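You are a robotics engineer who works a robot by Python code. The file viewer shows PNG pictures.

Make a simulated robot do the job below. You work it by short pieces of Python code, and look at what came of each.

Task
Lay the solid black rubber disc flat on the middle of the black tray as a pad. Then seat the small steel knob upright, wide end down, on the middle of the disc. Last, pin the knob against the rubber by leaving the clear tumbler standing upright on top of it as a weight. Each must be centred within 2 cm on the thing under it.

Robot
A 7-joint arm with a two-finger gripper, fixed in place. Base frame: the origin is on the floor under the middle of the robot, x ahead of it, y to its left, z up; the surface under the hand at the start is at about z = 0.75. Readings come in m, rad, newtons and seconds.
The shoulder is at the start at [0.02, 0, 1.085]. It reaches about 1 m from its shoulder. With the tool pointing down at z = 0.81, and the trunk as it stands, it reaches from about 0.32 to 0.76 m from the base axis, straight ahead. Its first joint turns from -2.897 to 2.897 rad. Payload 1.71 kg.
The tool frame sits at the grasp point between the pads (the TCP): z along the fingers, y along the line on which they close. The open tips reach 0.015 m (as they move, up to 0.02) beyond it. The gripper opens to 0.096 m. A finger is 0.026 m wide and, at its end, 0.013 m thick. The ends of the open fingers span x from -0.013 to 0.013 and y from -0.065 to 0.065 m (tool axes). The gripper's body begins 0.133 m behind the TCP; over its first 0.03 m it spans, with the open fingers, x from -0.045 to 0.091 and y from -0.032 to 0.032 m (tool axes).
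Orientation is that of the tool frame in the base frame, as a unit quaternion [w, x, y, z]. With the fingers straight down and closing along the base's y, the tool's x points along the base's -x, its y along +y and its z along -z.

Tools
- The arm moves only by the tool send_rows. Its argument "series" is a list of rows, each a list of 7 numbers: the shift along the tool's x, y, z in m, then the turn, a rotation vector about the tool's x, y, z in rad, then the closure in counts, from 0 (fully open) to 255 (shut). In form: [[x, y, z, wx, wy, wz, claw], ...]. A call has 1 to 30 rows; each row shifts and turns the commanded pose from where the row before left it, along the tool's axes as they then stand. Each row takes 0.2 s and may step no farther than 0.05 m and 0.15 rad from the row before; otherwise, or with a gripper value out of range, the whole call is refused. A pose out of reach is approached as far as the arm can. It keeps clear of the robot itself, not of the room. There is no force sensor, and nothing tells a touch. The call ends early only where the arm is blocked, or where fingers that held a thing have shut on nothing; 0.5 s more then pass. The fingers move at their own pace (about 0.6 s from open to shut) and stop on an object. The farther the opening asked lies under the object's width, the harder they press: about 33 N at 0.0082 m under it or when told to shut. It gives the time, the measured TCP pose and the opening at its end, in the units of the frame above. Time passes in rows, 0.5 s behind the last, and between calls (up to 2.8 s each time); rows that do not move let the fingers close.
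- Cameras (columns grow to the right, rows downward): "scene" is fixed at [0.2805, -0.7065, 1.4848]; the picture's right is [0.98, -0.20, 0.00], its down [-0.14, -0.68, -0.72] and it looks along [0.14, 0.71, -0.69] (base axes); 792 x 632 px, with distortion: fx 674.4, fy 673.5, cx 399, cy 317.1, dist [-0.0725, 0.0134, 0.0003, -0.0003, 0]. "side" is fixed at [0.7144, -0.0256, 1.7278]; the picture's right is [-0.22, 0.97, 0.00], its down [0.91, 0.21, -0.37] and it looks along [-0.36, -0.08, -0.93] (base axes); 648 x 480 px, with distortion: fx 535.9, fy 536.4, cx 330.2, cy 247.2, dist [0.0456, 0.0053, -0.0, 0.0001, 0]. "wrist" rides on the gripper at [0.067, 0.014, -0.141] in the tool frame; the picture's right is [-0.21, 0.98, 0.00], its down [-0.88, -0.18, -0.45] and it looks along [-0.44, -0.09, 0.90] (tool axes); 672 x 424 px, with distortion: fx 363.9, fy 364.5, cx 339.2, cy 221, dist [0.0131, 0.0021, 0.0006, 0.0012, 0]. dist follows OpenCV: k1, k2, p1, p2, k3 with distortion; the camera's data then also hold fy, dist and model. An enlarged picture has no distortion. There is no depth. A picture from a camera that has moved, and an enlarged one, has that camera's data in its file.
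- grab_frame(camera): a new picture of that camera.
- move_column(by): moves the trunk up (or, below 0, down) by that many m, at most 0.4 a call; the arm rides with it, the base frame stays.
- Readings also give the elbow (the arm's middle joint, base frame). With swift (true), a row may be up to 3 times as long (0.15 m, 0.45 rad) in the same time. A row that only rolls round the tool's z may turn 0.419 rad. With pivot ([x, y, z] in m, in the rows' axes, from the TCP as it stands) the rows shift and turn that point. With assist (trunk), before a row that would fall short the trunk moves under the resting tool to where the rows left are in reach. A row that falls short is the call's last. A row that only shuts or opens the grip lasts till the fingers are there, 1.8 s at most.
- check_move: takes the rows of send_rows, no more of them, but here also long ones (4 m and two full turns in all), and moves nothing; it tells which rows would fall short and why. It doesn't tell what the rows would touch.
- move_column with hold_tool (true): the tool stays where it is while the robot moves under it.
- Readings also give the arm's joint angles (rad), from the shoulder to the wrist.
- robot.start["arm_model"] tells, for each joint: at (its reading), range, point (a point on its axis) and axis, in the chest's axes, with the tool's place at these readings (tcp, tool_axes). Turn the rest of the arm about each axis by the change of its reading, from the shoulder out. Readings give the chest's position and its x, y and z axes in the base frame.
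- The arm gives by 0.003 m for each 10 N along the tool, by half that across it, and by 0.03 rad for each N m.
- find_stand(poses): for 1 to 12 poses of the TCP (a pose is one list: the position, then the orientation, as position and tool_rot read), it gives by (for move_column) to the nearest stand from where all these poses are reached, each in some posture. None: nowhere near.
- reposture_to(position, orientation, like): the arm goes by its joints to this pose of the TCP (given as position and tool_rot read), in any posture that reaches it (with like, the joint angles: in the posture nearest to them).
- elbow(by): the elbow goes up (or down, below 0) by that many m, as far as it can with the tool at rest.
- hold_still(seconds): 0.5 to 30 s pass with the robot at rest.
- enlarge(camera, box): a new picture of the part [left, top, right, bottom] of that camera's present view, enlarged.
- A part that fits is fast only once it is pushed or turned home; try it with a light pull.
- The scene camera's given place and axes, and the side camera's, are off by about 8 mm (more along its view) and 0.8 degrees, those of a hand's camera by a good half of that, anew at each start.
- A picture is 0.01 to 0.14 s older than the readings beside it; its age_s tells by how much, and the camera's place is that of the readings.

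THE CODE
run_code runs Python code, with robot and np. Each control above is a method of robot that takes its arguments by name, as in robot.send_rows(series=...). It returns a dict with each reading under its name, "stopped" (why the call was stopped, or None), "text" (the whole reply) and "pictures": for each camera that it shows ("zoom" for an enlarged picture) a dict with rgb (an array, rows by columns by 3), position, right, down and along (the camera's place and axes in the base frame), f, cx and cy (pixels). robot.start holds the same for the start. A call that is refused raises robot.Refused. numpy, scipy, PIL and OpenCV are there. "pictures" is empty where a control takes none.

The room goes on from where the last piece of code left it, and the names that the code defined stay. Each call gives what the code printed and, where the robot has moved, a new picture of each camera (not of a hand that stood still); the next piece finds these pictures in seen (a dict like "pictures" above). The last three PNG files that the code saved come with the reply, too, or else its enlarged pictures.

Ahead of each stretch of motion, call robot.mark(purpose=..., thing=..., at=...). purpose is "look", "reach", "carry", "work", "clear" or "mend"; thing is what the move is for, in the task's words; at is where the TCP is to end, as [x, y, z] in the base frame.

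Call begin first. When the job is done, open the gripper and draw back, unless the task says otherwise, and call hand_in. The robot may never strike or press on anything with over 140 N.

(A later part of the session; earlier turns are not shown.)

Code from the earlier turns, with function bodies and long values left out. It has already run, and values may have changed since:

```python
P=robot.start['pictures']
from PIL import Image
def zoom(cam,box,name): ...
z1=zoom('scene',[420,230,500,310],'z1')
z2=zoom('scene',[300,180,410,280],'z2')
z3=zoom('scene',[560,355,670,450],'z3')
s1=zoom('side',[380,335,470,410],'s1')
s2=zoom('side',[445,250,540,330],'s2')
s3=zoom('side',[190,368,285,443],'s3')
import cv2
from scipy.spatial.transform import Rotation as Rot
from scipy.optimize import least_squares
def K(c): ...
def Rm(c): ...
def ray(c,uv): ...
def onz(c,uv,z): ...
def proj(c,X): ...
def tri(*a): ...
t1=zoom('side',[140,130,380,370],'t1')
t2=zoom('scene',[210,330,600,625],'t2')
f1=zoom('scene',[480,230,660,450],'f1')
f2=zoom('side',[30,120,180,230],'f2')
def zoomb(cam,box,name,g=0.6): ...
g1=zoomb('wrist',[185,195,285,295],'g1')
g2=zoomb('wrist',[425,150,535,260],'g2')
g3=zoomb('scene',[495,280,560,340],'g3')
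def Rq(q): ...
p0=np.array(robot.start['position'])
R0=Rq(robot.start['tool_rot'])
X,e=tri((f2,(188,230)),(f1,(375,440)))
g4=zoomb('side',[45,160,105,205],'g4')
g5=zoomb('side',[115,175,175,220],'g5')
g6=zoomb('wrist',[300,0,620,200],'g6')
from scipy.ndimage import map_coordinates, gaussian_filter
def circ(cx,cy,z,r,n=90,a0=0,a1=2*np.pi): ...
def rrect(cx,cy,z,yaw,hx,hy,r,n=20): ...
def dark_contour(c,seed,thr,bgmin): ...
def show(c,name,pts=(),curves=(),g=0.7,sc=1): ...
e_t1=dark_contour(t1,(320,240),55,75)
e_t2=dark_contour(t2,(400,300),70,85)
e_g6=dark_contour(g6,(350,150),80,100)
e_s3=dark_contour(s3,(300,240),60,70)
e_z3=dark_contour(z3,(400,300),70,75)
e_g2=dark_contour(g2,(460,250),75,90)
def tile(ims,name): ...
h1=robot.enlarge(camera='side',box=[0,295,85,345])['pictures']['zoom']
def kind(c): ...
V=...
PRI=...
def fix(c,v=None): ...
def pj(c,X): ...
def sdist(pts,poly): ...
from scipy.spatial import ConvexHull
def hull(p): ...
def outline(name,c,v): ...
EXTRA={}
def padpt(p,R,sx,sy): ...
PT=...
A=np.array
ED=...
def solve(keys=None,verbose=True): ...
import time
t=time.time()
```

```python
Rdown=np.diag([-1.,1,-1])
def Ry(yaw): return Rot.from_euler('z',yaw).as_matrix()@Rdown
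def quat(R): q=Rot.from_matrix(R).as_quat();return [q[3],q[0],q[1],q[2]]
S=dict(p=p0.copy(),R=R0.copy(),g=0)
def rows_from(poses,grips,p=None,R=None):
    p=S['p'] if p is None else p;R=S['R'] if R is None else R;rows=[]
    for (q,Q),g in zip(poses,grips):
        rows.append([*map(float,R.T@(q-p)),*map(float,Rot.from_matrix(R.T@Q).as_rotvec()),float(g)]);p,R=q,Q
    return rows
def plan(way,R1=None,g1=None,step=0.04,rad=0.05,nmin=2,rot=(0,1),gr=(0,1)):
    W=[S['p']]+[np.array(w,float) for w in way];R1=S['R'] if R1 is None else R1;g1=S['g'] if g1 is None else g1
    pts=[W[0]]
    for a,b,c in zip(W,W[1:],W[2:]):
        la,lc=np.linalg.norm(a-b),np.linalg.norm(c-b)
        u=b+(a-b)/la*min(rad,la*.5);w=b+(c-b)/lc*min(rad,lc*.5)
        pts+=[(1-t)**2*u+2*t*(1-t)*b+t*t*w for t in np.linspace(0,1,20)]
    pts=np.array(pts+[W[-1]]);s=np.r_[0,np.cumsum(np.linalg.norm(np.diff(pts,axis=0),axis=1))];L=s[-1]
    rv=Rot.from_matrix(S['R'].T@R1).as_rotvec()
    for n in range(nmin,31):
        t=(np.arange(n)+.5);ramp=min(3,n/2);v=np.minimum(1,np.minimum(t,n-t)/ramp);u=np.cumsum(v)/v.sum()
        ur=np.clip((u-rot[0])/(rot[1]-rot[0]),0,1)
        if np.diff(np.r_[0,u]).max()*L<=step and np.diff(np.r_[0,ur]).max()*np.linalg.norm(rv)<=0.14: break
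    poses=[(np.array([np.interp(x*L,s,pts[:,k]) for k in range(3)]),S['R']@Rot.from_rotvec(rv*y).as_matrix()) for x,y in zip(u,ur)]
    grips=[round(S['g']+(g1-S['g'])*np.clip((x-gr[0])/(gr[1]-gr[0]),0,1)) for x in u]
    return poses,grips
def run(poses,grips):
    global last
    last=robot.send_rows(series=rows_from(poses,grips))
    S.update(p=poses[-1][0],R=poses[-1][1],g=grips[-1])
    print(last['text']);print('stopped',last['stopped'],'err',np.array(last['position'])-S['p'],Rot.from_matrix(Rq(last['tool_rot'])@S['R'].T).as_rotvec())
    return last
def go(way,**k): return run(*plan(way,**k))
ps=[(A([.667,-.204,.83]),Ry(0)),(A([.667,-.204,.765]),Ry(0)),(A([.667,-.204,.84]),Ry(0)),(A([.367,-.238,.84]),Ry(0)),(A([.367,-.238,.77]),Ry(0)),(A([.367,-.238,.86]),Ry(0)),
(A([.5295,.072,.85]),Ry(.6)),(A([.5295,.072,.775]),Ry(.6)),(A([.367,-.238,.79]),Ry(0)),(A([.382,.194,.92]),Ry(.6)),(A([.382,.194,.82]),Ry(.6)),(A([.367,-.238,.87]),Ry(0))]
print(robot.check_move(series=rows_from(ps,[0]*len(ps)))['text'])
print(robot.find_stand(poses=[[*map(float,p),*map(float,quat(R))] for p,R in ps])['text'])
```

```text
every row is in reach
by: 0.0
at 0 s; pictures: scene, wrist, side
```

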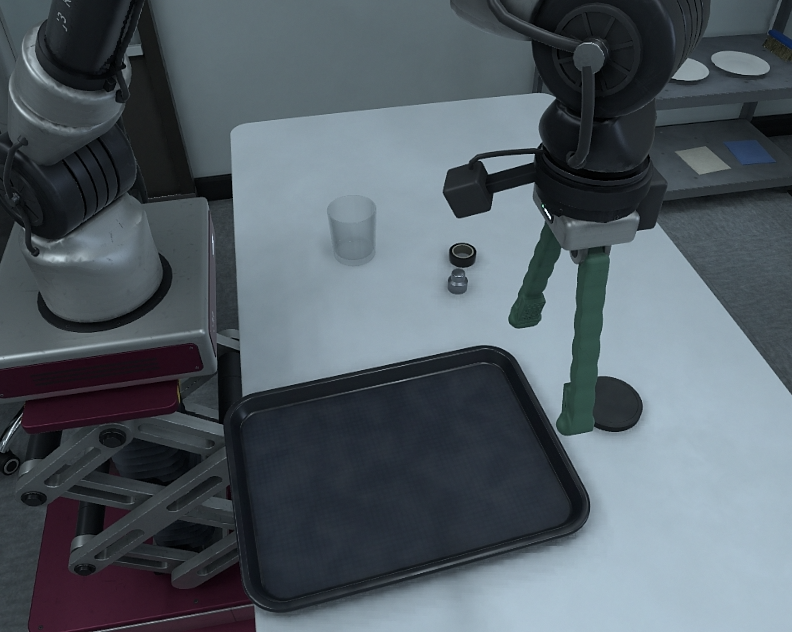

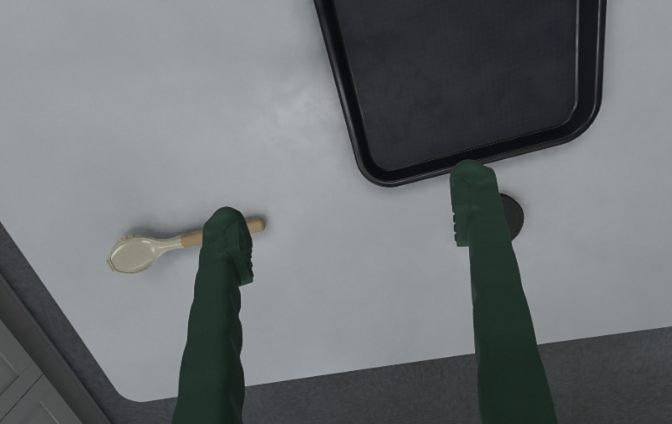

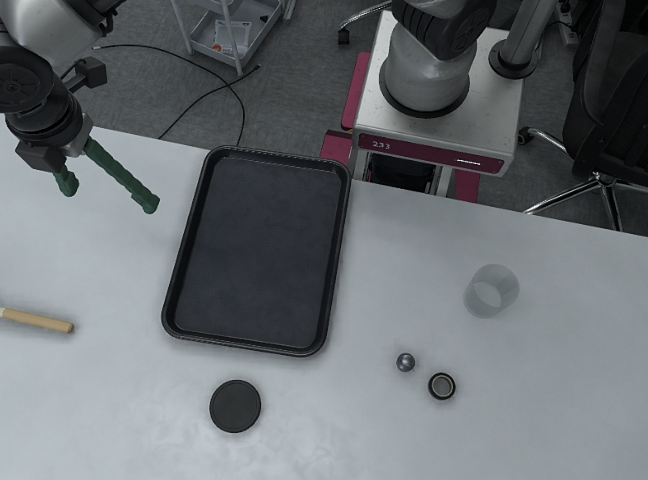

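```python
robot.mark(purpose='reach',thing='black rubber disc',at=[0.667,-0.204,0.769])
r1=go([[.667,-.204,.87],[.667,-.204,.81]],R1=Ry(0),rad=0.1)
w1=zoomb('wrist',[170,100,550,340],'w1')
w1s=zoomb('scene',[550,320,690,440],'w1s')
w1l=robot.enlarge(camera='wrist',box=[185,195,285,295])['pictures']['zoom']
```

```text
time: 3.9
position: [0.665, -0.2035, 0.8105]
tool_rot: [0.0, 0.0, 1.0, -0.001]
grip_width: 0.096
joint angles: [0.283, 1.051, -0.056, 1.173, 0.065, 0.906, -0.351]
elbow: [0.3777, -0.1054, 1.2482]
joints allow a turn about the tool's z of: [3.84, -3.142]
trunk travel left (down, up): [-0.163, 0.222]
chest position: [0.0187, -0.0011, 1.084]
chest axes: [[0.9999, 0.0002, -0.0167], [-0.0002, 1.0, 0.0], [0.0167, 0.0, 0.9999]]
stopped None err [-0.002   0.0005  0.0005] [-0.002  0.     0.   ]
at 4 s; pictures: scene, wrist, side, w1.png, w1s.png
```

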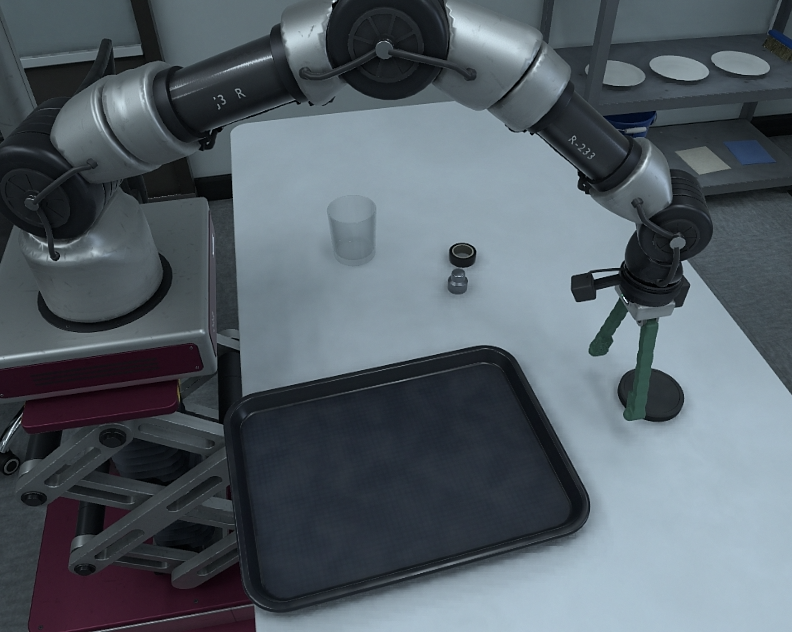

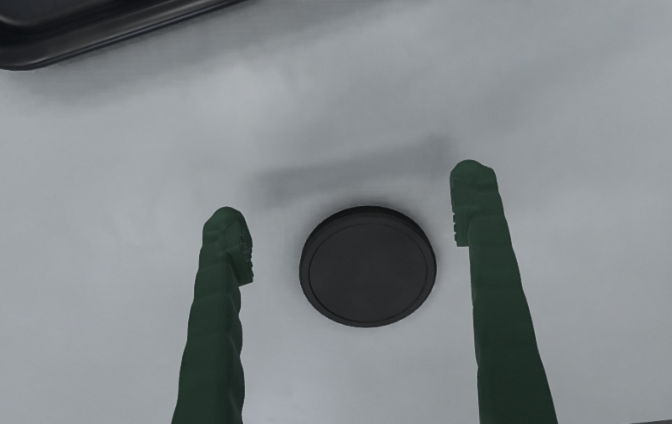

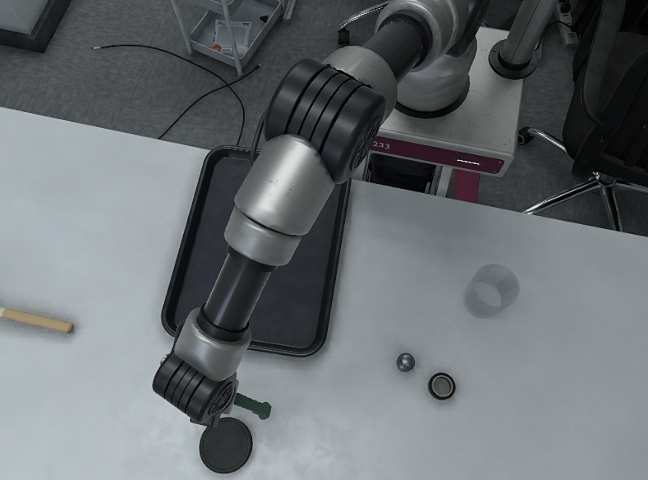

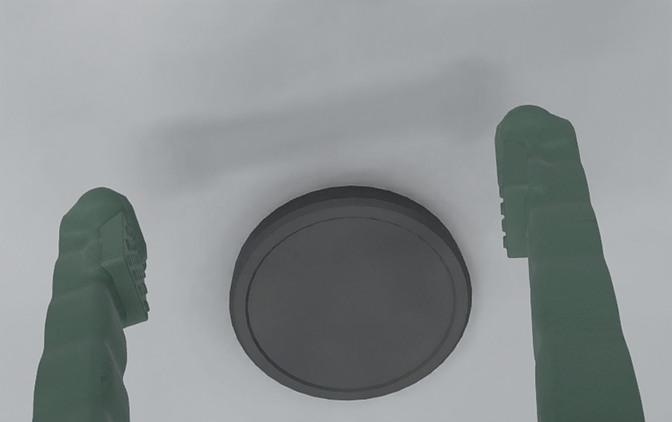

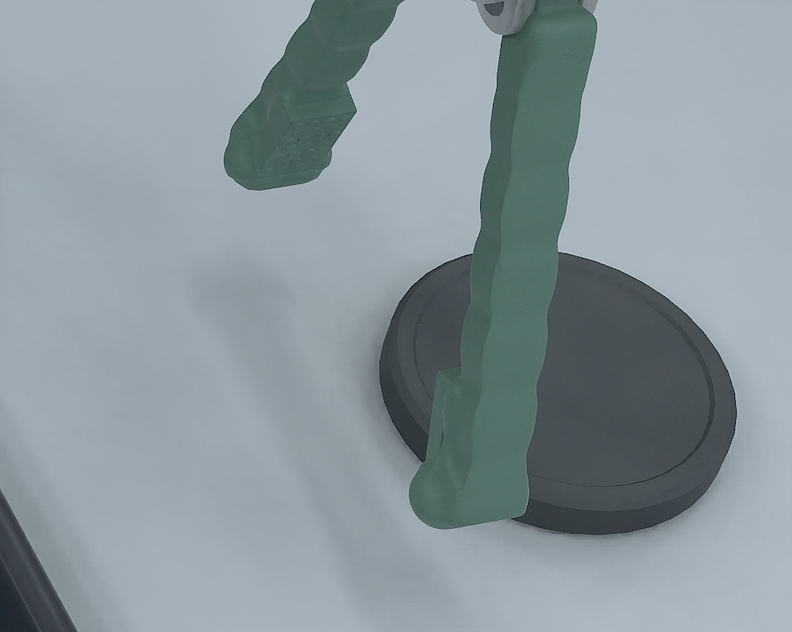

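```python
p1=A(r1['position']);R1=Rq(r1['tool_rot'])
s4=zoomb('side',[180,400,285,479],'s4')
w1b=robot.enlarge(camera='wrist',box=[270,190,470,340])['pictures']['zoom']
w1t=robot.enlarge(camera='wrist',box=[0,0,260,164])['pictures']['zoom']
e_w1=dark_contour(w1,(350,300),60,70);e_w1b=dark_contour(w1b,(336,210),60,70);e_w1s=dark_contour(w1s,(620,400),70,75);e_s4=dark_contour(s4,(280,270),60,70);e_w1t=dark_contour(w1t,(100,60),65,75)
V['disc2']=A([.727,-.204])
def discout(key,zf=lambda v:v['zt'][0]):
    def f(c,v):
        d=v['disc'];x,y=v[key][:2];zt=zf(v)
        return hull(pj(c,np.vstack([circ(x,y,zt+0.0005,d[2]),circ(x,y,zt+d[3],d[2])])))
    return f
EXTRA['disc2']=discout('disc2')
ED+=[(w1,'disc2',e_w1,1.5),(w1b,'disc2',e_w1b,2.5),(w1s,'disc2',e_w1s,2.5),(s4,'disc2',e_s4[e_s4[:,1]>150],2.5),(w1t,'tray',e_w1t,3)]
PT+=[(w1s,(291,121),padpt(p1,R1,1,1),2),(w1s,(356,111),padpt(p1,R1,-1,1),2),(w1s,(438,371),padpt(p1,R1,1,-1),2)]
solve()
tile([show(w1b,None,e_w1b),show(s4,None,e_s4),show(w1t,None,e_w1t)],'a')
n1=robot.enlarge(camera='side',box=[380,335,470,410])['pictures']['zoom'];n2=robot.enlarge(camera='side',box=[445,250,540,330])['pictures']['zoom']
tile([show(n1,None,curves=[outline(n,fix(n1),V) for n in('tape','knobbase','knobtop')]),show(n2,None,curves=[outline('glass',fix(n2),V)])],'b')
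```

```text
sc [-0.0036  0.0015  0.0088 -0.0117  0.0001  0.0099] +- [0.0005 0.0026 0.0026 0.0008 0.0006 0.0012]
sd [-0.0055  0.0054 -0.003  -0.001   0.0097  0.0028] +- [0.0016 0.0021 0.0035 0.0018 0.0019 0.0012]
wr [-0.0037 -0.0014 -0.0071  0.0041  0.0025 -0.0016] +- [0.0001 0.0016 0.0032 0.0011 0.0005 0.0013]
zt [0.749] +- [0.0036]
pad [ 0.0087  0.0412 -0.0227] +- [0.0001 0.0001 0.0036]
tray [ 0.3666 -0.2366  0.0178  0.0648  0.2027  0.15    0.0447  0.0033] +- [0.0004 0.0005 0.0004 0.0015 0.0011 0.0011 0.0012 0.0011]
disc [ 0.6675 -0.2026  0.0442  0.0109] +- [0.0003 0.0002 0.0001 0.0002]
tape [0.5572 0.1427 0.0229 0.0163 0.0181] +- [0.0005 0.0006 0.0002 0.0004 0.0001]
spoon [ 0.6003 -0.5277  0.7587] +- [0.001  0.0013 0.0046]
glass [0.3814 0.1966 0.035  0.04   0.091 ] +- [0.0005 0.0009 0.0003 0.0002 0.0005]
knob [0.5298 0.0744 0.0162 0.0137 0.0109 0.0195 0.0317] +- [0.0004 0.0006 0.0002 0.002  0.0002 0.0005 0.0005]
disc2 [ 0.7312 -0.2   ] +- [0.0003 0.0001]
[1.26, 0.08, 2.27, 0.42, 0.83, 0.52, 0.11, 0.19, 0.53, 1.1, 0.09, 0.09, 1.21, 1.05, 1.41, 0.17, 0.22, 0.18, 0.28, 0.19, 0.19, 0.74, 0.42, 0.29, 0.37, 0.61, 0.41, 0.78, 0.96, 0.36, 0.2, 0.25, 0.3, 0.19, 0.21, 0.24, 0.19, 5.27, 0.92, 0.82, 0.9, 0.07, 0.45]
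at 4 s; pictures: s4.png, a.png, b.png
```

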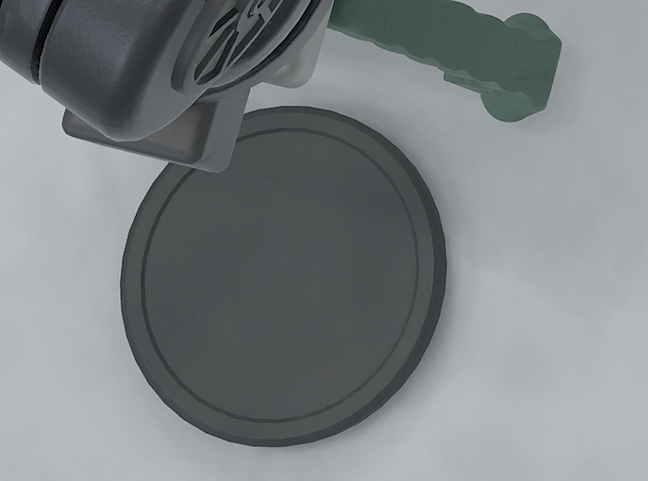

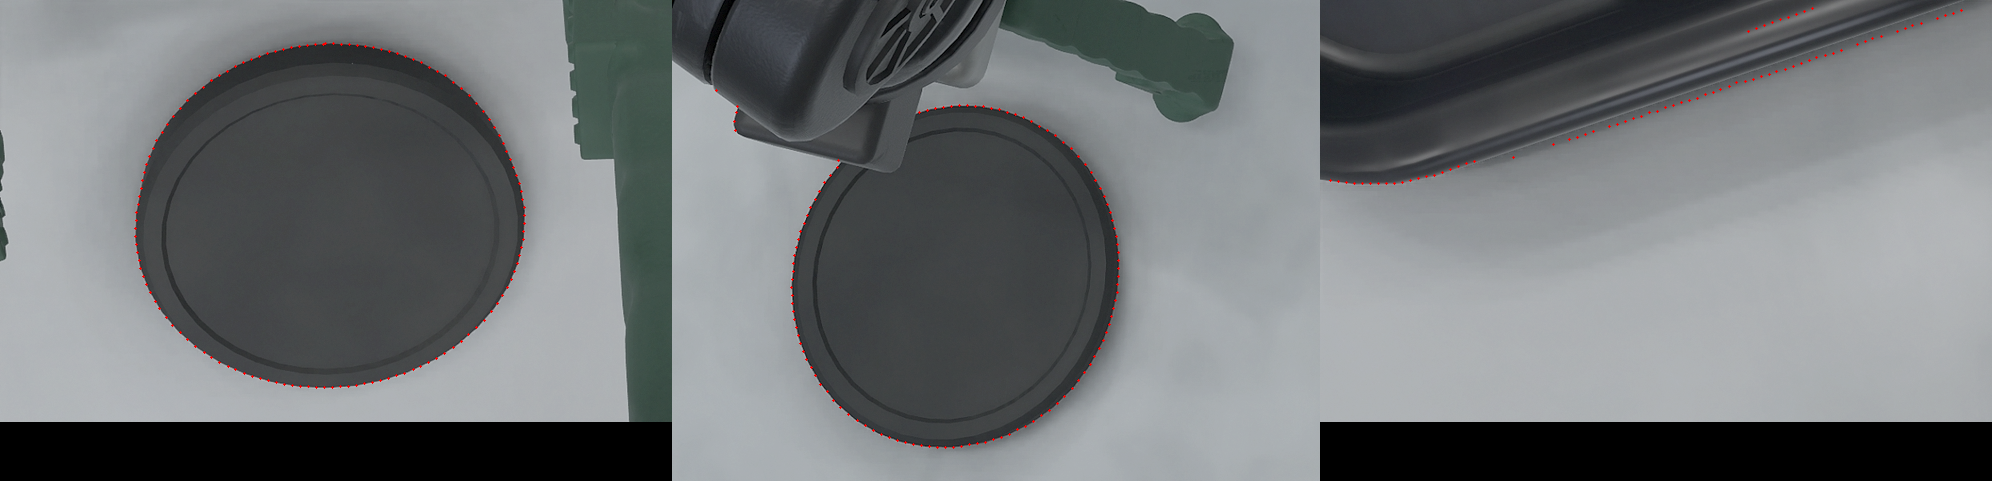

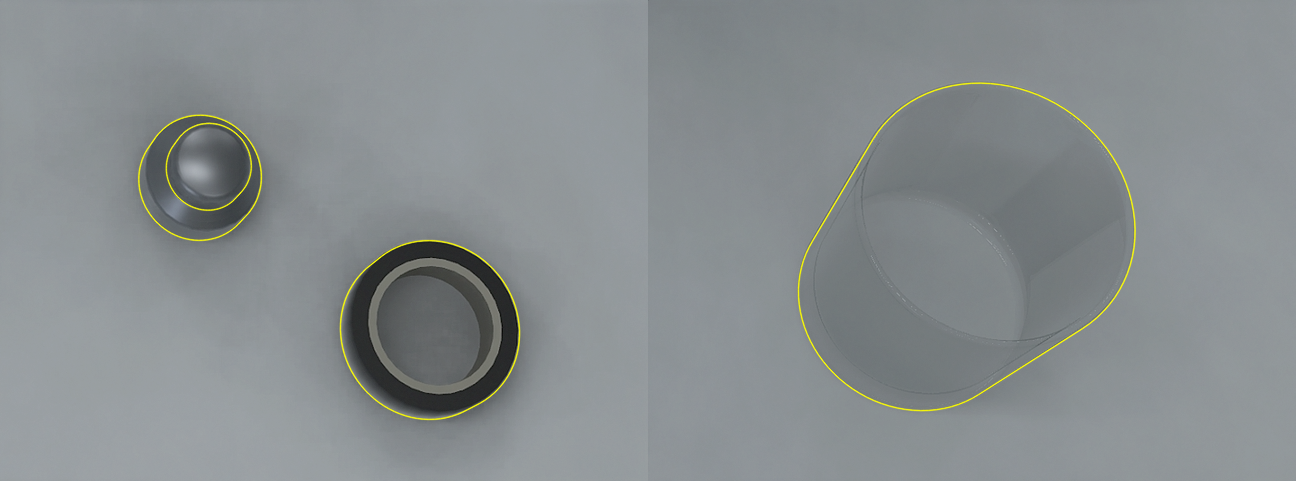

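```python
ED[-1]=(w1t,'tray',e_w1t[e_w1t[:,0]<150],3)
def tang(c,uv,p,R,sy):
    c=fix(c);o=(c['position']-p)@R;d=ray(c,uv)@R
    o=o*[1,sy,1];d=d*[1,sy,1]
    return o,d
L=[tang(z3,(160,518),p0,R0,-1),tang(g3,(380,500),p0,R0,1),tang(g5,(460,321),p0,R0,1),tang(g4,(345,318),p0,R0,-1),tang(w1s,(485,523),p1,R1,-1),tang(w1s,(282,186.5),p1,R1,1),tang(s4,(554,73),p1,R1,1),tang(g3,(400,452),p0,R0,1)]
for o,d in L:
    print('slope dy/dz',round(d[1]/d[2],3),'y at z=.005,.010,.015,.02',[round(o[1]+d[1]/d[2]*(z-o[2]),4) for z in(.005,.01,.015,.02)])
X,e=tri((fix(g2),(385,72)),(fix(g5),(482,258)));print((X-p0)@R0,e)
X,e=tri((fix(g1),(205,122)),(fix(z3),(90,528)));print((X-p0)@R0,e)
X,e=tri((fix(g1),(349,107)),(fix(g4),(288,345)));print('pad low',(X-p0)@R0,e)
X,e=tri((fix(g2),(240,113)),(fix(g3),(298,435)));print('pad low',(X-p0)@R0,e)
ps=[(A([.731,-.2,.80]),Ry(0)),(A([.731,-.2,.765]),Ry(0)),(A([.725,-.2,.83]),Ry(0)),(A([.367,-.237,.83]),Ry(0)),(A([.367,-.237,.77]),Ry(0))]
print(robot.check_move(series=rows_from(ps,[0]*len(ps)))['text'])
ps+=[(A([.5295,.072,.775]),Ry(.6)),(A([.367,-.238,.79]),Ry(0)),(A([.382,.194,.92]),Ry(.6)),(A([.382,.194,.82]),Ry(.6)),(A([.367,-.238,.95]),Ry(0))]
print(robot.find_stand(poses=[[*map(float,p),*map(float,quat(R))] for p,R in ps])['text'])
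```

```text
slope dy/dz -0.638 y at z=.005,.010,.015,.02 [np.float64(0.0671), np.float64(0.064), np.float64(0.0608), np.float64(0.0576)]
slope dy/dz 0.916 y at z=.005,.010,.015,.02 [np.float64(0.0424), np.float64(0.047), np.float64(0.0515), np.float64(0.0561)]
slope dy/dz -0.442 y at z=.005,.010,.015,.02 [np.float64(0.0664), np.float64(0.0642), np.float64(0.062), np.float64(0.0598)]
slope dy/dz 0.613 y at z=.005,.010,.015,.02 [np.float64(0.0444), np.float64(0.0475), np.float64(0.0506), np.float64(0.0536)]
slope dy/dz -0.644 y at z=.005,.010,.015,.02 [np.float64(0.0662), np.float64(0.063), np.float64(0.0598), np.float64(0.0566)]
slope dy/dz 0.808 y at z=.005,.010,.015,.02 [np.float64(0.0442), np.float64(0.0482), np.float64(0.0523), np.float64(0.0563)]
slope dy/dz -0.112 y at z=.005,.010,.015,.02 [np.float64(0.0683), np.float64(0.0678), np.float64(0.0672), np.float64(0.0667)]
slope dy/dz 0.928 y at z=.005,.010,.015,.02 [np.float64(0.0471), np.float64(0.0517), np.float64(0.0564), np.float64(0.061)]
[0.0086 0.0659 0.0057] [np.float64(6.74127889797413e-06), np.float64(6.741278897767712e-06)]
[ 0.0087 -0.0659  0.0063] [np.float64(0.00016032135737046633), np.float64(0.00016032135737032338)]
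pad low [-0.0008 -0.0588  0.0231] [np.float64(0.0021105208074395317), np.float64(0.002110520807439721)]
pad low [0.0083 0.0489 0.0032] [np.float64(0.00017644871514384432), np.float64(0.0001764487151439223)]
every row is in reach
by: None
at 4 s; pictures: scene, wrist, side
```

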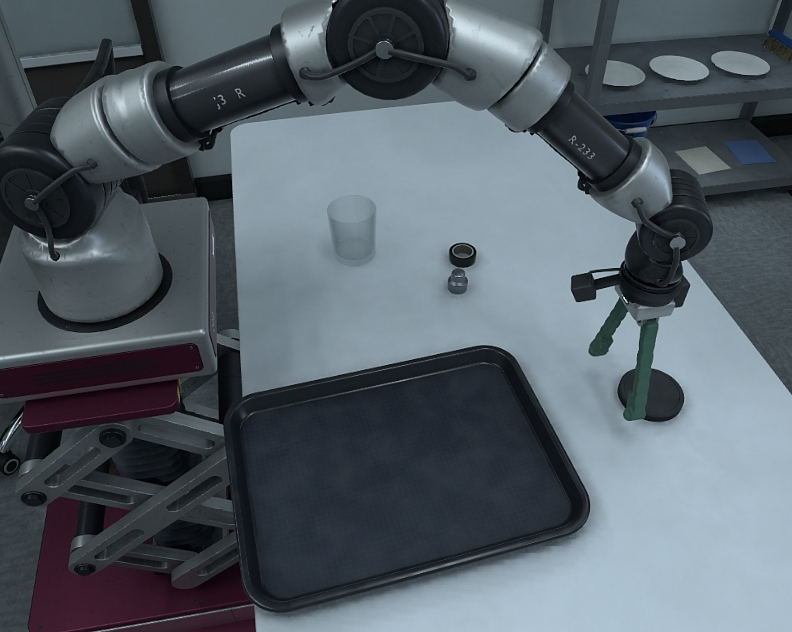

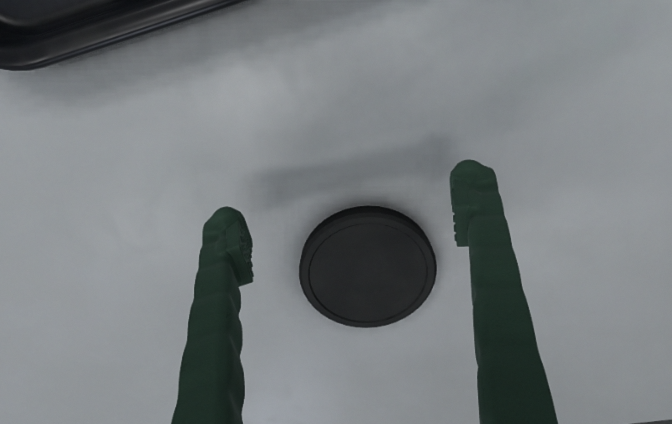

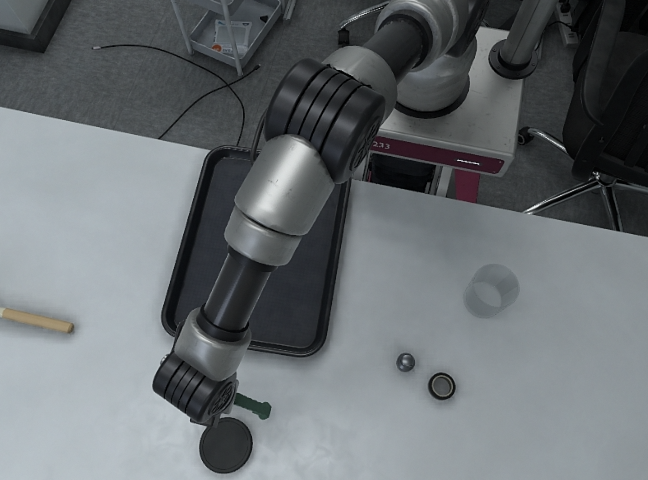

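```python
for c,p,R in ((g1,p0,R0),(P['wrist'],p0,R0),(w1,p1,R1),(seen['wrist'],p1,R1)):
    print((c['position']-p)@R,c['position'],(Rm(c)@R).ravel())
print(r1.keys(),r1['pictures'].keys())
AM=robot.start['arm_model']
def fk(r):
    q=A(r['joint angles'])-AM['at'];p=A(AM['tcp']);R=A(AM['tool_axes']).T
    for i in range(6,-1,-1):
        Q=Rot.from_rotvec(A(AM['axis'][i])*q[i]).as_matrix();p=Q@(p-AM['point'][i])+AM['point'][i];R=Q@R
    C=A(r['chest axes']).T
    return C@p+r['chest position'],C@R
print(fk(robot.start),fk(r1))
```

```text
[ 0.0652  0.0136 -0.1396] [ 0.3953 -0.3689  1.2275] [-0.2058  0.9786 -0.0002 -0.8764 -0.1844 -0.4449 -0.4354 -0.0914  0.8956]
[ 0.0652  0.0136 -0.1396] [ 0.3953 -0.3689  1.2275] [-0.2058  0.9786 -0.0002 -0.8764 -0.1844 -0.4449 -0.4354 -0.0914  0.8956]
[ 0.0642  0.0151 -0.1398] [ 0.6008 -0.1881  0.9503] [-0.2059  0.9786 -0.0021 -0.8771 -0.1855 -0.4431 -0.434  -0.0894  0.8965]
[ 0.0642  0.0151 -0.1398] [ 0.6008 -0.1881  0.9503] [-0.2059  0.9786 -0.0021 -0.8771 -0.1855 -0.4431 -0.434  -0.0894  0.8965]
dict_keys(['stopped', 'text', 'time', 'position', 'tool_rot', 'grip_width', 'joint angles', 'elbow', "joints allow a turn about the tool's z of", 'trunk travel left (down, up)', 'chest position', 'chest axes', 'pictures']) dict_keys([])
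(array([ 0.4435, -0.3847,  1.0951]), array([[-0.9999, -0.0009,  0.0171],
       [-0.0009,  1.    , -0.0014],
       [-0.0171, -0.0015, -0.9999]])) (array([ 0.6524, -0.2036,  0.8199]), array([[-1.    , -0.0009,  0.0134],
       [-0.0009,  1.    , -0.0015],
       [-0.0134, -0.0016, -1.    ]]))
at 4 s; pictures: none, as the robot has not moved
```

```python
robot.mark(purpose='reach',thing='black rubber disc',at=[0.732,-0.2012,0.767])
r2=go([[.732,-.2012,.80],[.732,-.2012,.767]],step=0.022,rad=0.03)
w2=zoomb('wrist',[170,80,550,320],'w2')
w2s=zoomb('scene',[590,340,720,450],'w2s')
```

```text
time: 6.0
position: [0.7314, -0.2008, 0.7662]
tool_rot: [-0.006, 0.001, 1.0, 0.0]
grip_width: 0.096
joint angles: [0.265, 1.353, -0.058, 0.628, 0.063, 1.157, -0.302]
elbow: [0.409, -0.11, 1.1365]
joints allow a turn about the tool's z of: [3.316, -2.793]
trunk travel left (down, up): [-0.163, 0.222]
chest position: [0.0187, -0.0011, 1.084]
chest axes: [[0.9999, 0.0002, -0.0167], [-0.0002, 1.0, 0.0], [0.0167, 0.0, 0.9999]]
stopped None err [-0.0006  0.0004 -0.0008] [ 0.     0.012 -0.002]
at 6 s; pictures: scene, wrist, side, w2.png, w2s.png
```

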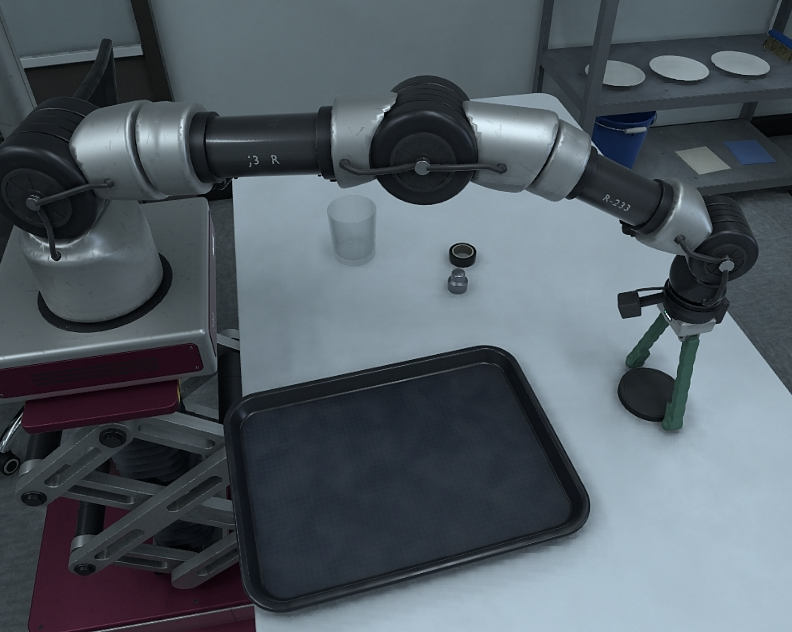

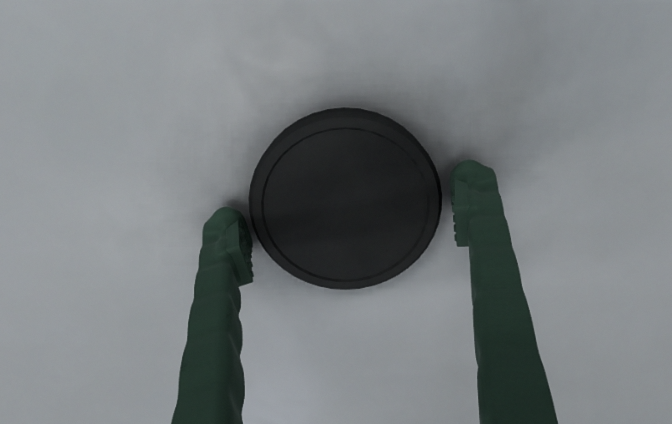

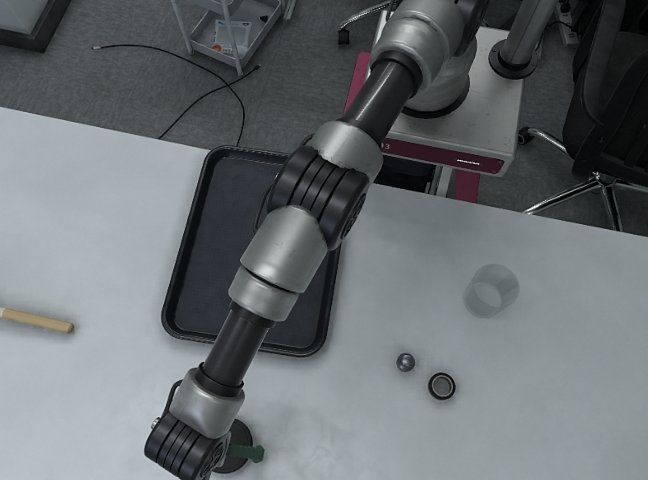

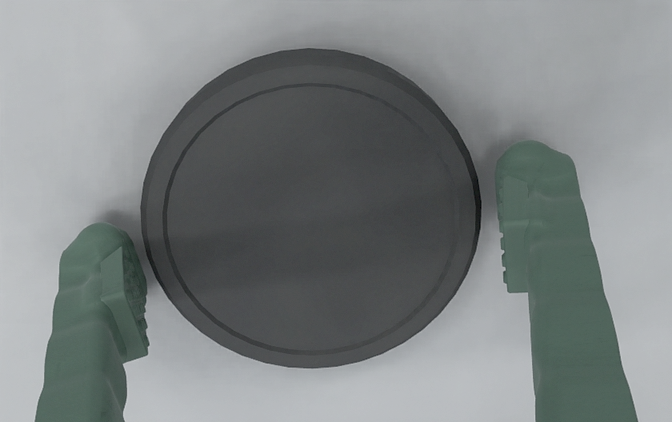

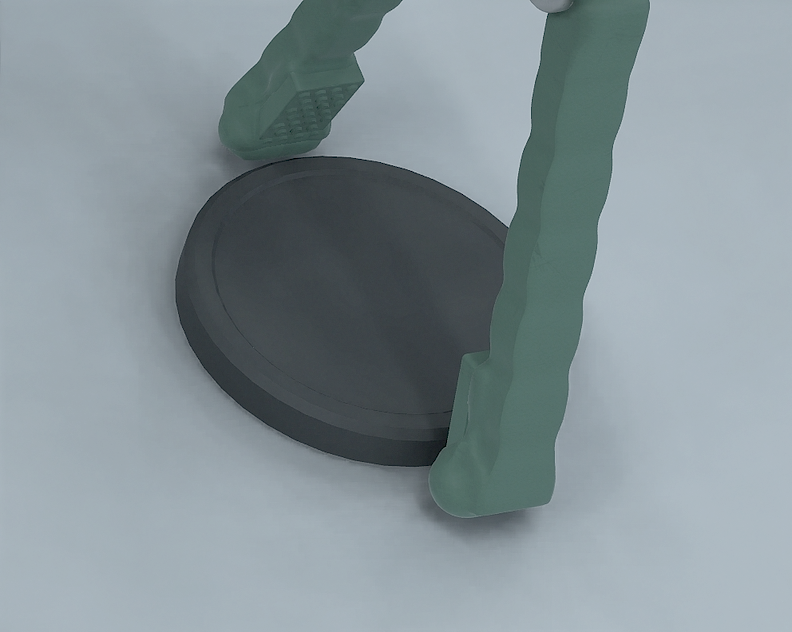

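```python
# hand pose as implied by the hand camera's stated pose
CO=(P['wrist']['position']-p0)@R0; CR=Rm(P['wrist'])@R0
def hand(c):
    R=Rm(c).T@CR; return c['position']-R@CO,R
def addpose(name,*cs):
    V[name]=np.zeros(6);PRI[name]=(np.zeros(6),A([.001,.001,.001,.003,.003,.003]))
    for c in cs: c['pose']=name
def handv(c,v=None):
    v=v or V;p,R=hand(c);e=v[c['pose']];Q=Rot.from_rotvec(e[3:]).as_matrix();R=Q@R
    return c['position']+e[:3]-R@CO,R
def padv(c,sx,sy):
    def f(v):
        p,R=handv(c,v);return p+R@(v['pad']*[sx,sy,1])
    return f
addpose('q1',w1,w1b,w1t);addpose('q2',w2)
PT[-3:]=[(w1s,(291,121),padv(w1,1,1),2),(w1s,(356,111),padv(w1,-1,1),2),(w1s,(438,371),padv(w1,1,-1),2)]
PT+=[(w2s,(298,92),padv(w2,1,1),2),(w2s,(364,81),padv(w2,-1,1),2),(w2s,(464,355),padv(w2,1,-1),2)]
e_w2=dark_contour(w2,(310,210),50,55);e_w2s=dark_contour(w2s,(340,300),60,70)
ED+=[(w2,'disc2',e_w2,2),(w2s,'disc2',e_w2s,2.5)]
solve()
print(hand(w1),hand(w2));p,R=handv(w2);print(p,R,'disc base in tool',(np.r_[V['disc2'],V['zt']]-p)@R)
```

```text
sc [-0.0028  0.0007  0.011  -0.0123 -0.0002  0.0089] +- [0.0008 0.0027 0.0027 0.0011 0.0014 0.0013]
sd [-0.004   0.0057  0.0002  0.0005  0.006   0.0023] +- [0.0016 0.0021 0.0037 0.0018 0.0018 0.0016]
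wr [-0.0034 -0.0013 -0.0083  0.0026  0.0007 -0.0023] +- [0.0002 0.0016 0.0033 0.0014 0.0012 0.0015]
zt [0.7522] +- [0.0038]
pad [ 0.0088  0.0413 -0.0235] +- [0.0001 0.0001 0.0036]
tray [ 0.3671 -0.2385  0.0188  0.0668  0.2019  0.1496  0.044   0.0025] +- [0.0006 0.0006 0.0004 0.0018 0.001  0.001  0.0011 0.0009]
disc [ 0.6662 -0.2039  0.0439  0.0107] +- [0.0006 0.0006 0.0001 0.0002]
tape [0.5561 0.1391 0.0228 0.0162 0.018 ] +- [0.0009 0.0012 0.0002 0.0004 0.0001]
spoon [ 0.5998 -0.528   0.7618] +- [0.0011 0.0014 0.0047]
glass [0.3814 0.1925 0.0348 0.0397 0.0903] +- [0.001  0.0014 0.0003 0.0002 0.0005]
knob [0.529  0.0712 0.0161 0.0137 0.0109 0.0193 0.0315] +- [0.0008 0.0011 0.0002 0.002  0.0002 0.0005 0.0005]
disc2 [ 0.7297 -0.2012] +- [0.0007 0.0006]
q1 [-0.0002 -0.0007 -0.0001 -0.0026  0.0002  0.0006] +- [0.0006 0.0007 0.0006 0.0023 0.0017 0.0015]
q2 [ 0.001  -0.      0.0002 -0.0002 -0.0014  0.0008] +- [0.0007 0.0007 0.0007 0.0025 0.0025 0.0028]
[0.77, 0.28, 1.84, 0.82, 0.7, 0.46, 0.06, 0.27, 0.22, 0.48, 0.12, 0.12, 0.28, 0.19, 0.43, 0.03, 0.29, 0.35, 0.07, 0.19, 0.11, 0.09, 0.08, 0.09, 0.67, 0.4, 0.27, 0.44, 0.65, 0.38, 0.75, 0.93, 0.4, 0.2, 0.25, 0.33, 0.14, 0.12, 0.27, 0.17, 0.2, 0.3, 7.45, 0.93, 0.66, 0.89, 0.14, 0.18, 0.48, 0.46]
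(array([ 0.6658, -0.2017,  0.8106]), array([[-1.    ,  0.0001, -0.0015],
       [ 0.0001,  1.    ,  0.0003],
       [ 0.0015,  0.0003, -1.    ]])) (array([ 0.7308, -0.2009,  0.7676]), array([[-0.9999, -0.0003, -0.0122],
       [-0.0003,  1.    , -0.0008],
       [ 0.0122, -0.0008, -0.9999]]))
[ 0.732  -0.2009  0.7679] [[-0.9999 -0.001  -0.0108]
 [-0.001   1.     -0.0011]
 [ 0.0108 -0.0011 -0.9999]] disc base in tool [ 0.0021 -0.0003  0.0157]
at 6 s; pictures: none, as the robot has not moved
```

```python
robot.mark(purpose='reach',thing='black rubber disc',at=[0.731,-0.2012,0.767])
q=A([.731,-.2012,.767])
r3=run([(q,S['R'])]*3,[22,42,58])
w3=zoomb('wrist',[170,80,550,320],'w3')
if 0.078<r3['grip_width']<0.092:
    robot.mark(purpose='carry',thing='black rubber disc',at=[0.367,-0.238,0.771])
    r4=go([[.731,-.2012,.79],[.72,-.2022,.815]],step=0.018,rad=0.02)
    w4=zoomb('wrist',[170,80,550,320],'w4')
    w4s=zoomb('scene',[590,320,720,430],'w4s')
```

```text
time: 6.9
position: [0.7287, -0.2008, 0.7668]
tool_rot: [-0.006, 0.0, 1.0, 0.001]
grip_width: 0.0879
joint angles: [0.265, 1.342, -0.056, 0.651, 0.063, 1.147, -0.305]
elbow: [0.4055, -0.1085, 1.1405]
joints allow a turn about the tool's z of: [3.316, -2.793]
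trunk travel left (down, up): [-0.163, 0.222]
chest position: [0.0187, -0.0011, 1.084]
chest axes: [[0.9999, 0.0002, -0.0167], [-0.0002, 1.0, -0.0001], [0.0167, 0.0001, 0.9999]]
stopped None err [-0.0023  0.0004 -0.0002] [0.002 0.012 0.   ]
time: 8.8
position: [0.7186, -0.2025, 0.8148]
tool_rot: [-0.004, -0.001, 1.0, 0.0]
grip_width: 0.0879
joint angles: [0.269, 1.208, -0.056, 0.801, 0.061, 1.124, -0.316]
elbow: [0.3959, -0.1081, 1.1909]
joints allow a turn about the tool's z of: [3.491, -2.967]
trunk travel left (down, up): [-0.163, 0.222]
chest position: [0.0188, -0.0012, 1.084]
chest axes: [[0.9999, 0.0002, -0.0168], [-0.0002, 1.0, 0.0], [0.0168, 0.0, 0.9999]]
stopped None err [-0.0014 -0.0003 -0.0002] [0.    0.008 0.002]
at 9 s; pictures: scene, wrist, side, w3.png, w4.png, w4s.png
```

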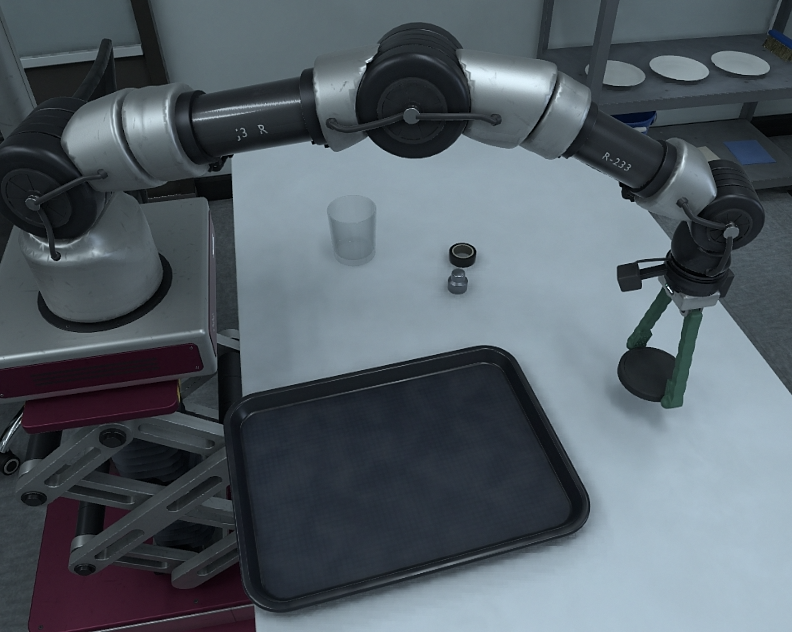

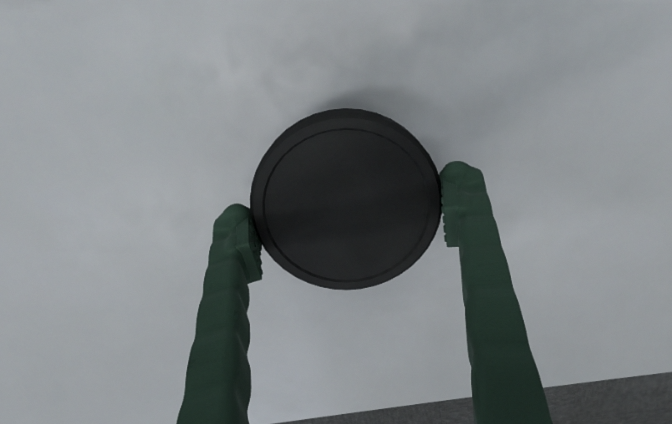

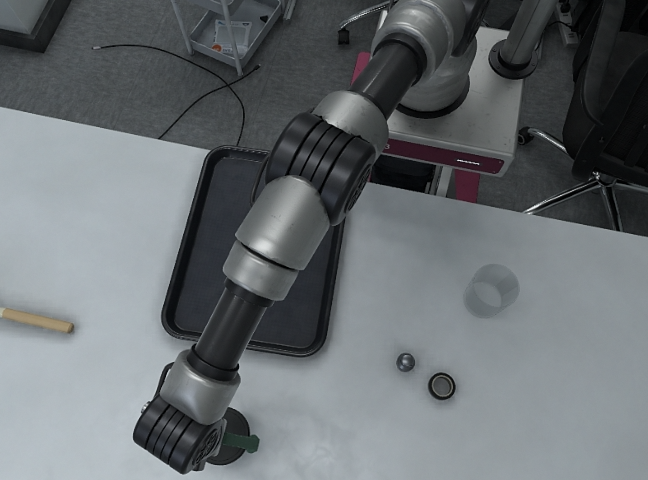

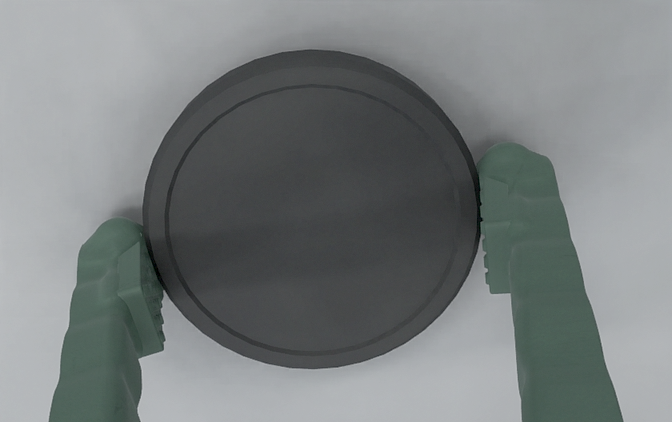

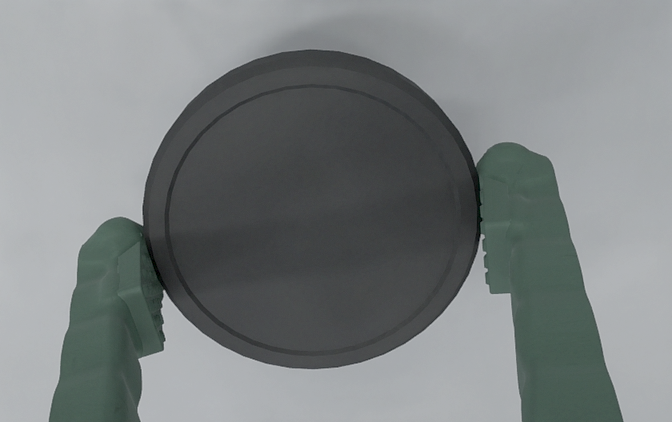

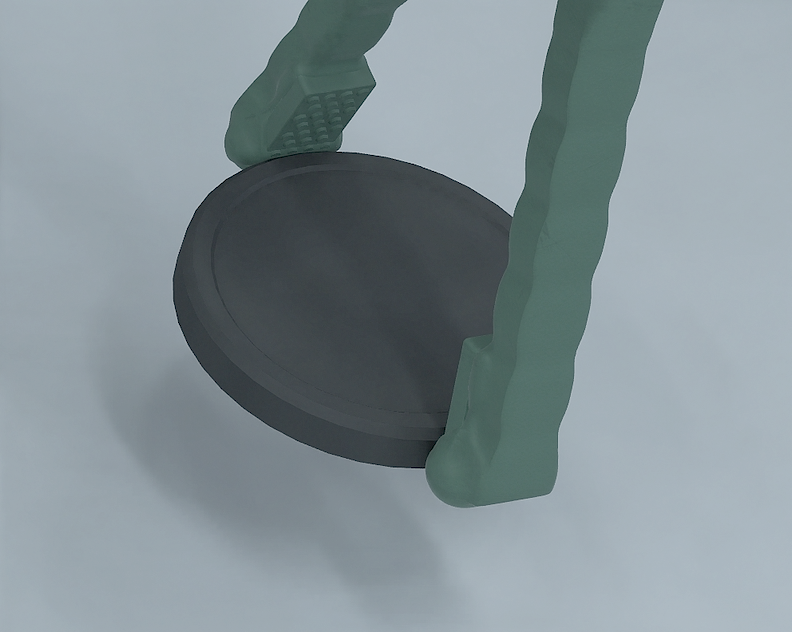

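```python
def ortho(c,z,x0,x1,y0,y1,res=0.001):
    xs,ys=np.meshgrid(np.arange(x0,x1,res),np.arange(y0,y1,res))
    uv=pj(fix(c),np.c_[xs.ravel(),ys.ravel(),np.full(xs.size,z)])
    return map_coordinates(c['rgb'].astype(float).mean(2),[uv[:,1],uv[:,0]],order=1,mode='nearest').reshape(xs.shape)
def bp(a,s1=1.5,s2=7): 
    a=gaussian_filter(a,s1)-gaussian_filter(a,s2);a=a[8:-8,8:-8];return (a-a.mean())/a.std()
zt=V['zt'][0]
for a,b,box in ((t1,t2,(.22,.52,-.33,-.14)),(g6,t2,(.36,.53,-.33,-.13)),(g6,t1,(.36,.53,-.33,-.13))):
    dz=np.arange(-.006,.014,.001)
    sc=[(bp(ortho(a,zt+d,*box))*bp(ortho(b,zt+d,*box))).mean() for d in dz]
    print(dz[np.argmax(sc)],np.round(sc,3))
c=seen['scene'];show(c,'a',curves=[outline('tray',fix(c),V)],pts=[pj(fix(c),np.r_[V['tray'][:2],zt+.003])])
```

```text
0.003000000000000001 [0.177 0.181 0.166 0.148 0.149 0.191 0.268 0.367 0.448 0.486 0.459 0.384
 0.289 0.207 0.16  0.153 0.165 0.176 0.165 0.135]
0.004 [0.376 0.412 0.449 0.486 0.525 0.564 0.593 0.615 0.632 0.636 0.64  0.629
 0.606 0.582 0.55  0.515 0.476 0.45  0.419 0.39 ]
0.003000000000000001 [0.179 0.216 0.272 0.351 0.439 0.536 0.629 0.709 0.763 0.786 0.773 0.731
 0.656 0.57  0.473 0.389 0.305 0.25  0.205 0.18 ]
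at 9 s; pictures: a.png
```

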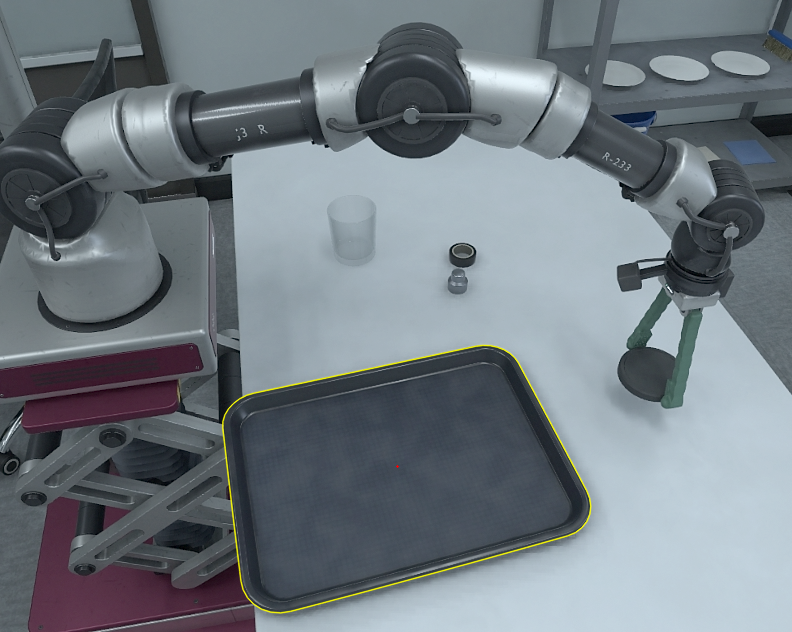

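```python
robot.mark(purpose='carry',thing='black rubber disc',at=[0.369,-0.2385,0.7705])
poses,grips=plan([[.369,-.2385,.822],[.369,-.2385,.776]],step=0.033,rad=0.05)
poses+=[(A([.369,-.2385,z]),S['R']) for z in (.7725,.7708)];grips+=[S['g']]*2
r5=run(poses,grips)
w5=zoomb('wrist',[170,80,550,320],'w5')
w5s=zoomb('scene',[325,400,470,530],'w5s')
```

```text
time: 12.4
position: [0.3654, -0.2378, 0.7704]
tool_rot: [-0.003, -0.001, 1.0, -0.001]
grip_width: 0.0879
joint angles: [0.627, 0.738, 0.003, 2.194, 0.016, 0.199, -0.641]
elbow: [0.2632, -0.1755, 1.3551]
joints allow a turn about the tool's z of: [4.712, -3.491]
trunk travel left (down, up): [-0.163, 0.222]
chest position: [0.0186, -0.0011, 1.084]
chest axes: [[0.9999, 0.0001, -0.0166], [-0.0001, 1.0, 0.0], [0.0166, 0.0, 0.9999]]
stopped None err [-0.0036  0.0007 -0.0004] [-0.002  0.006  0.002]
at 12 s; pictures: scene, wrist, side, w5.png, w5s.png
```

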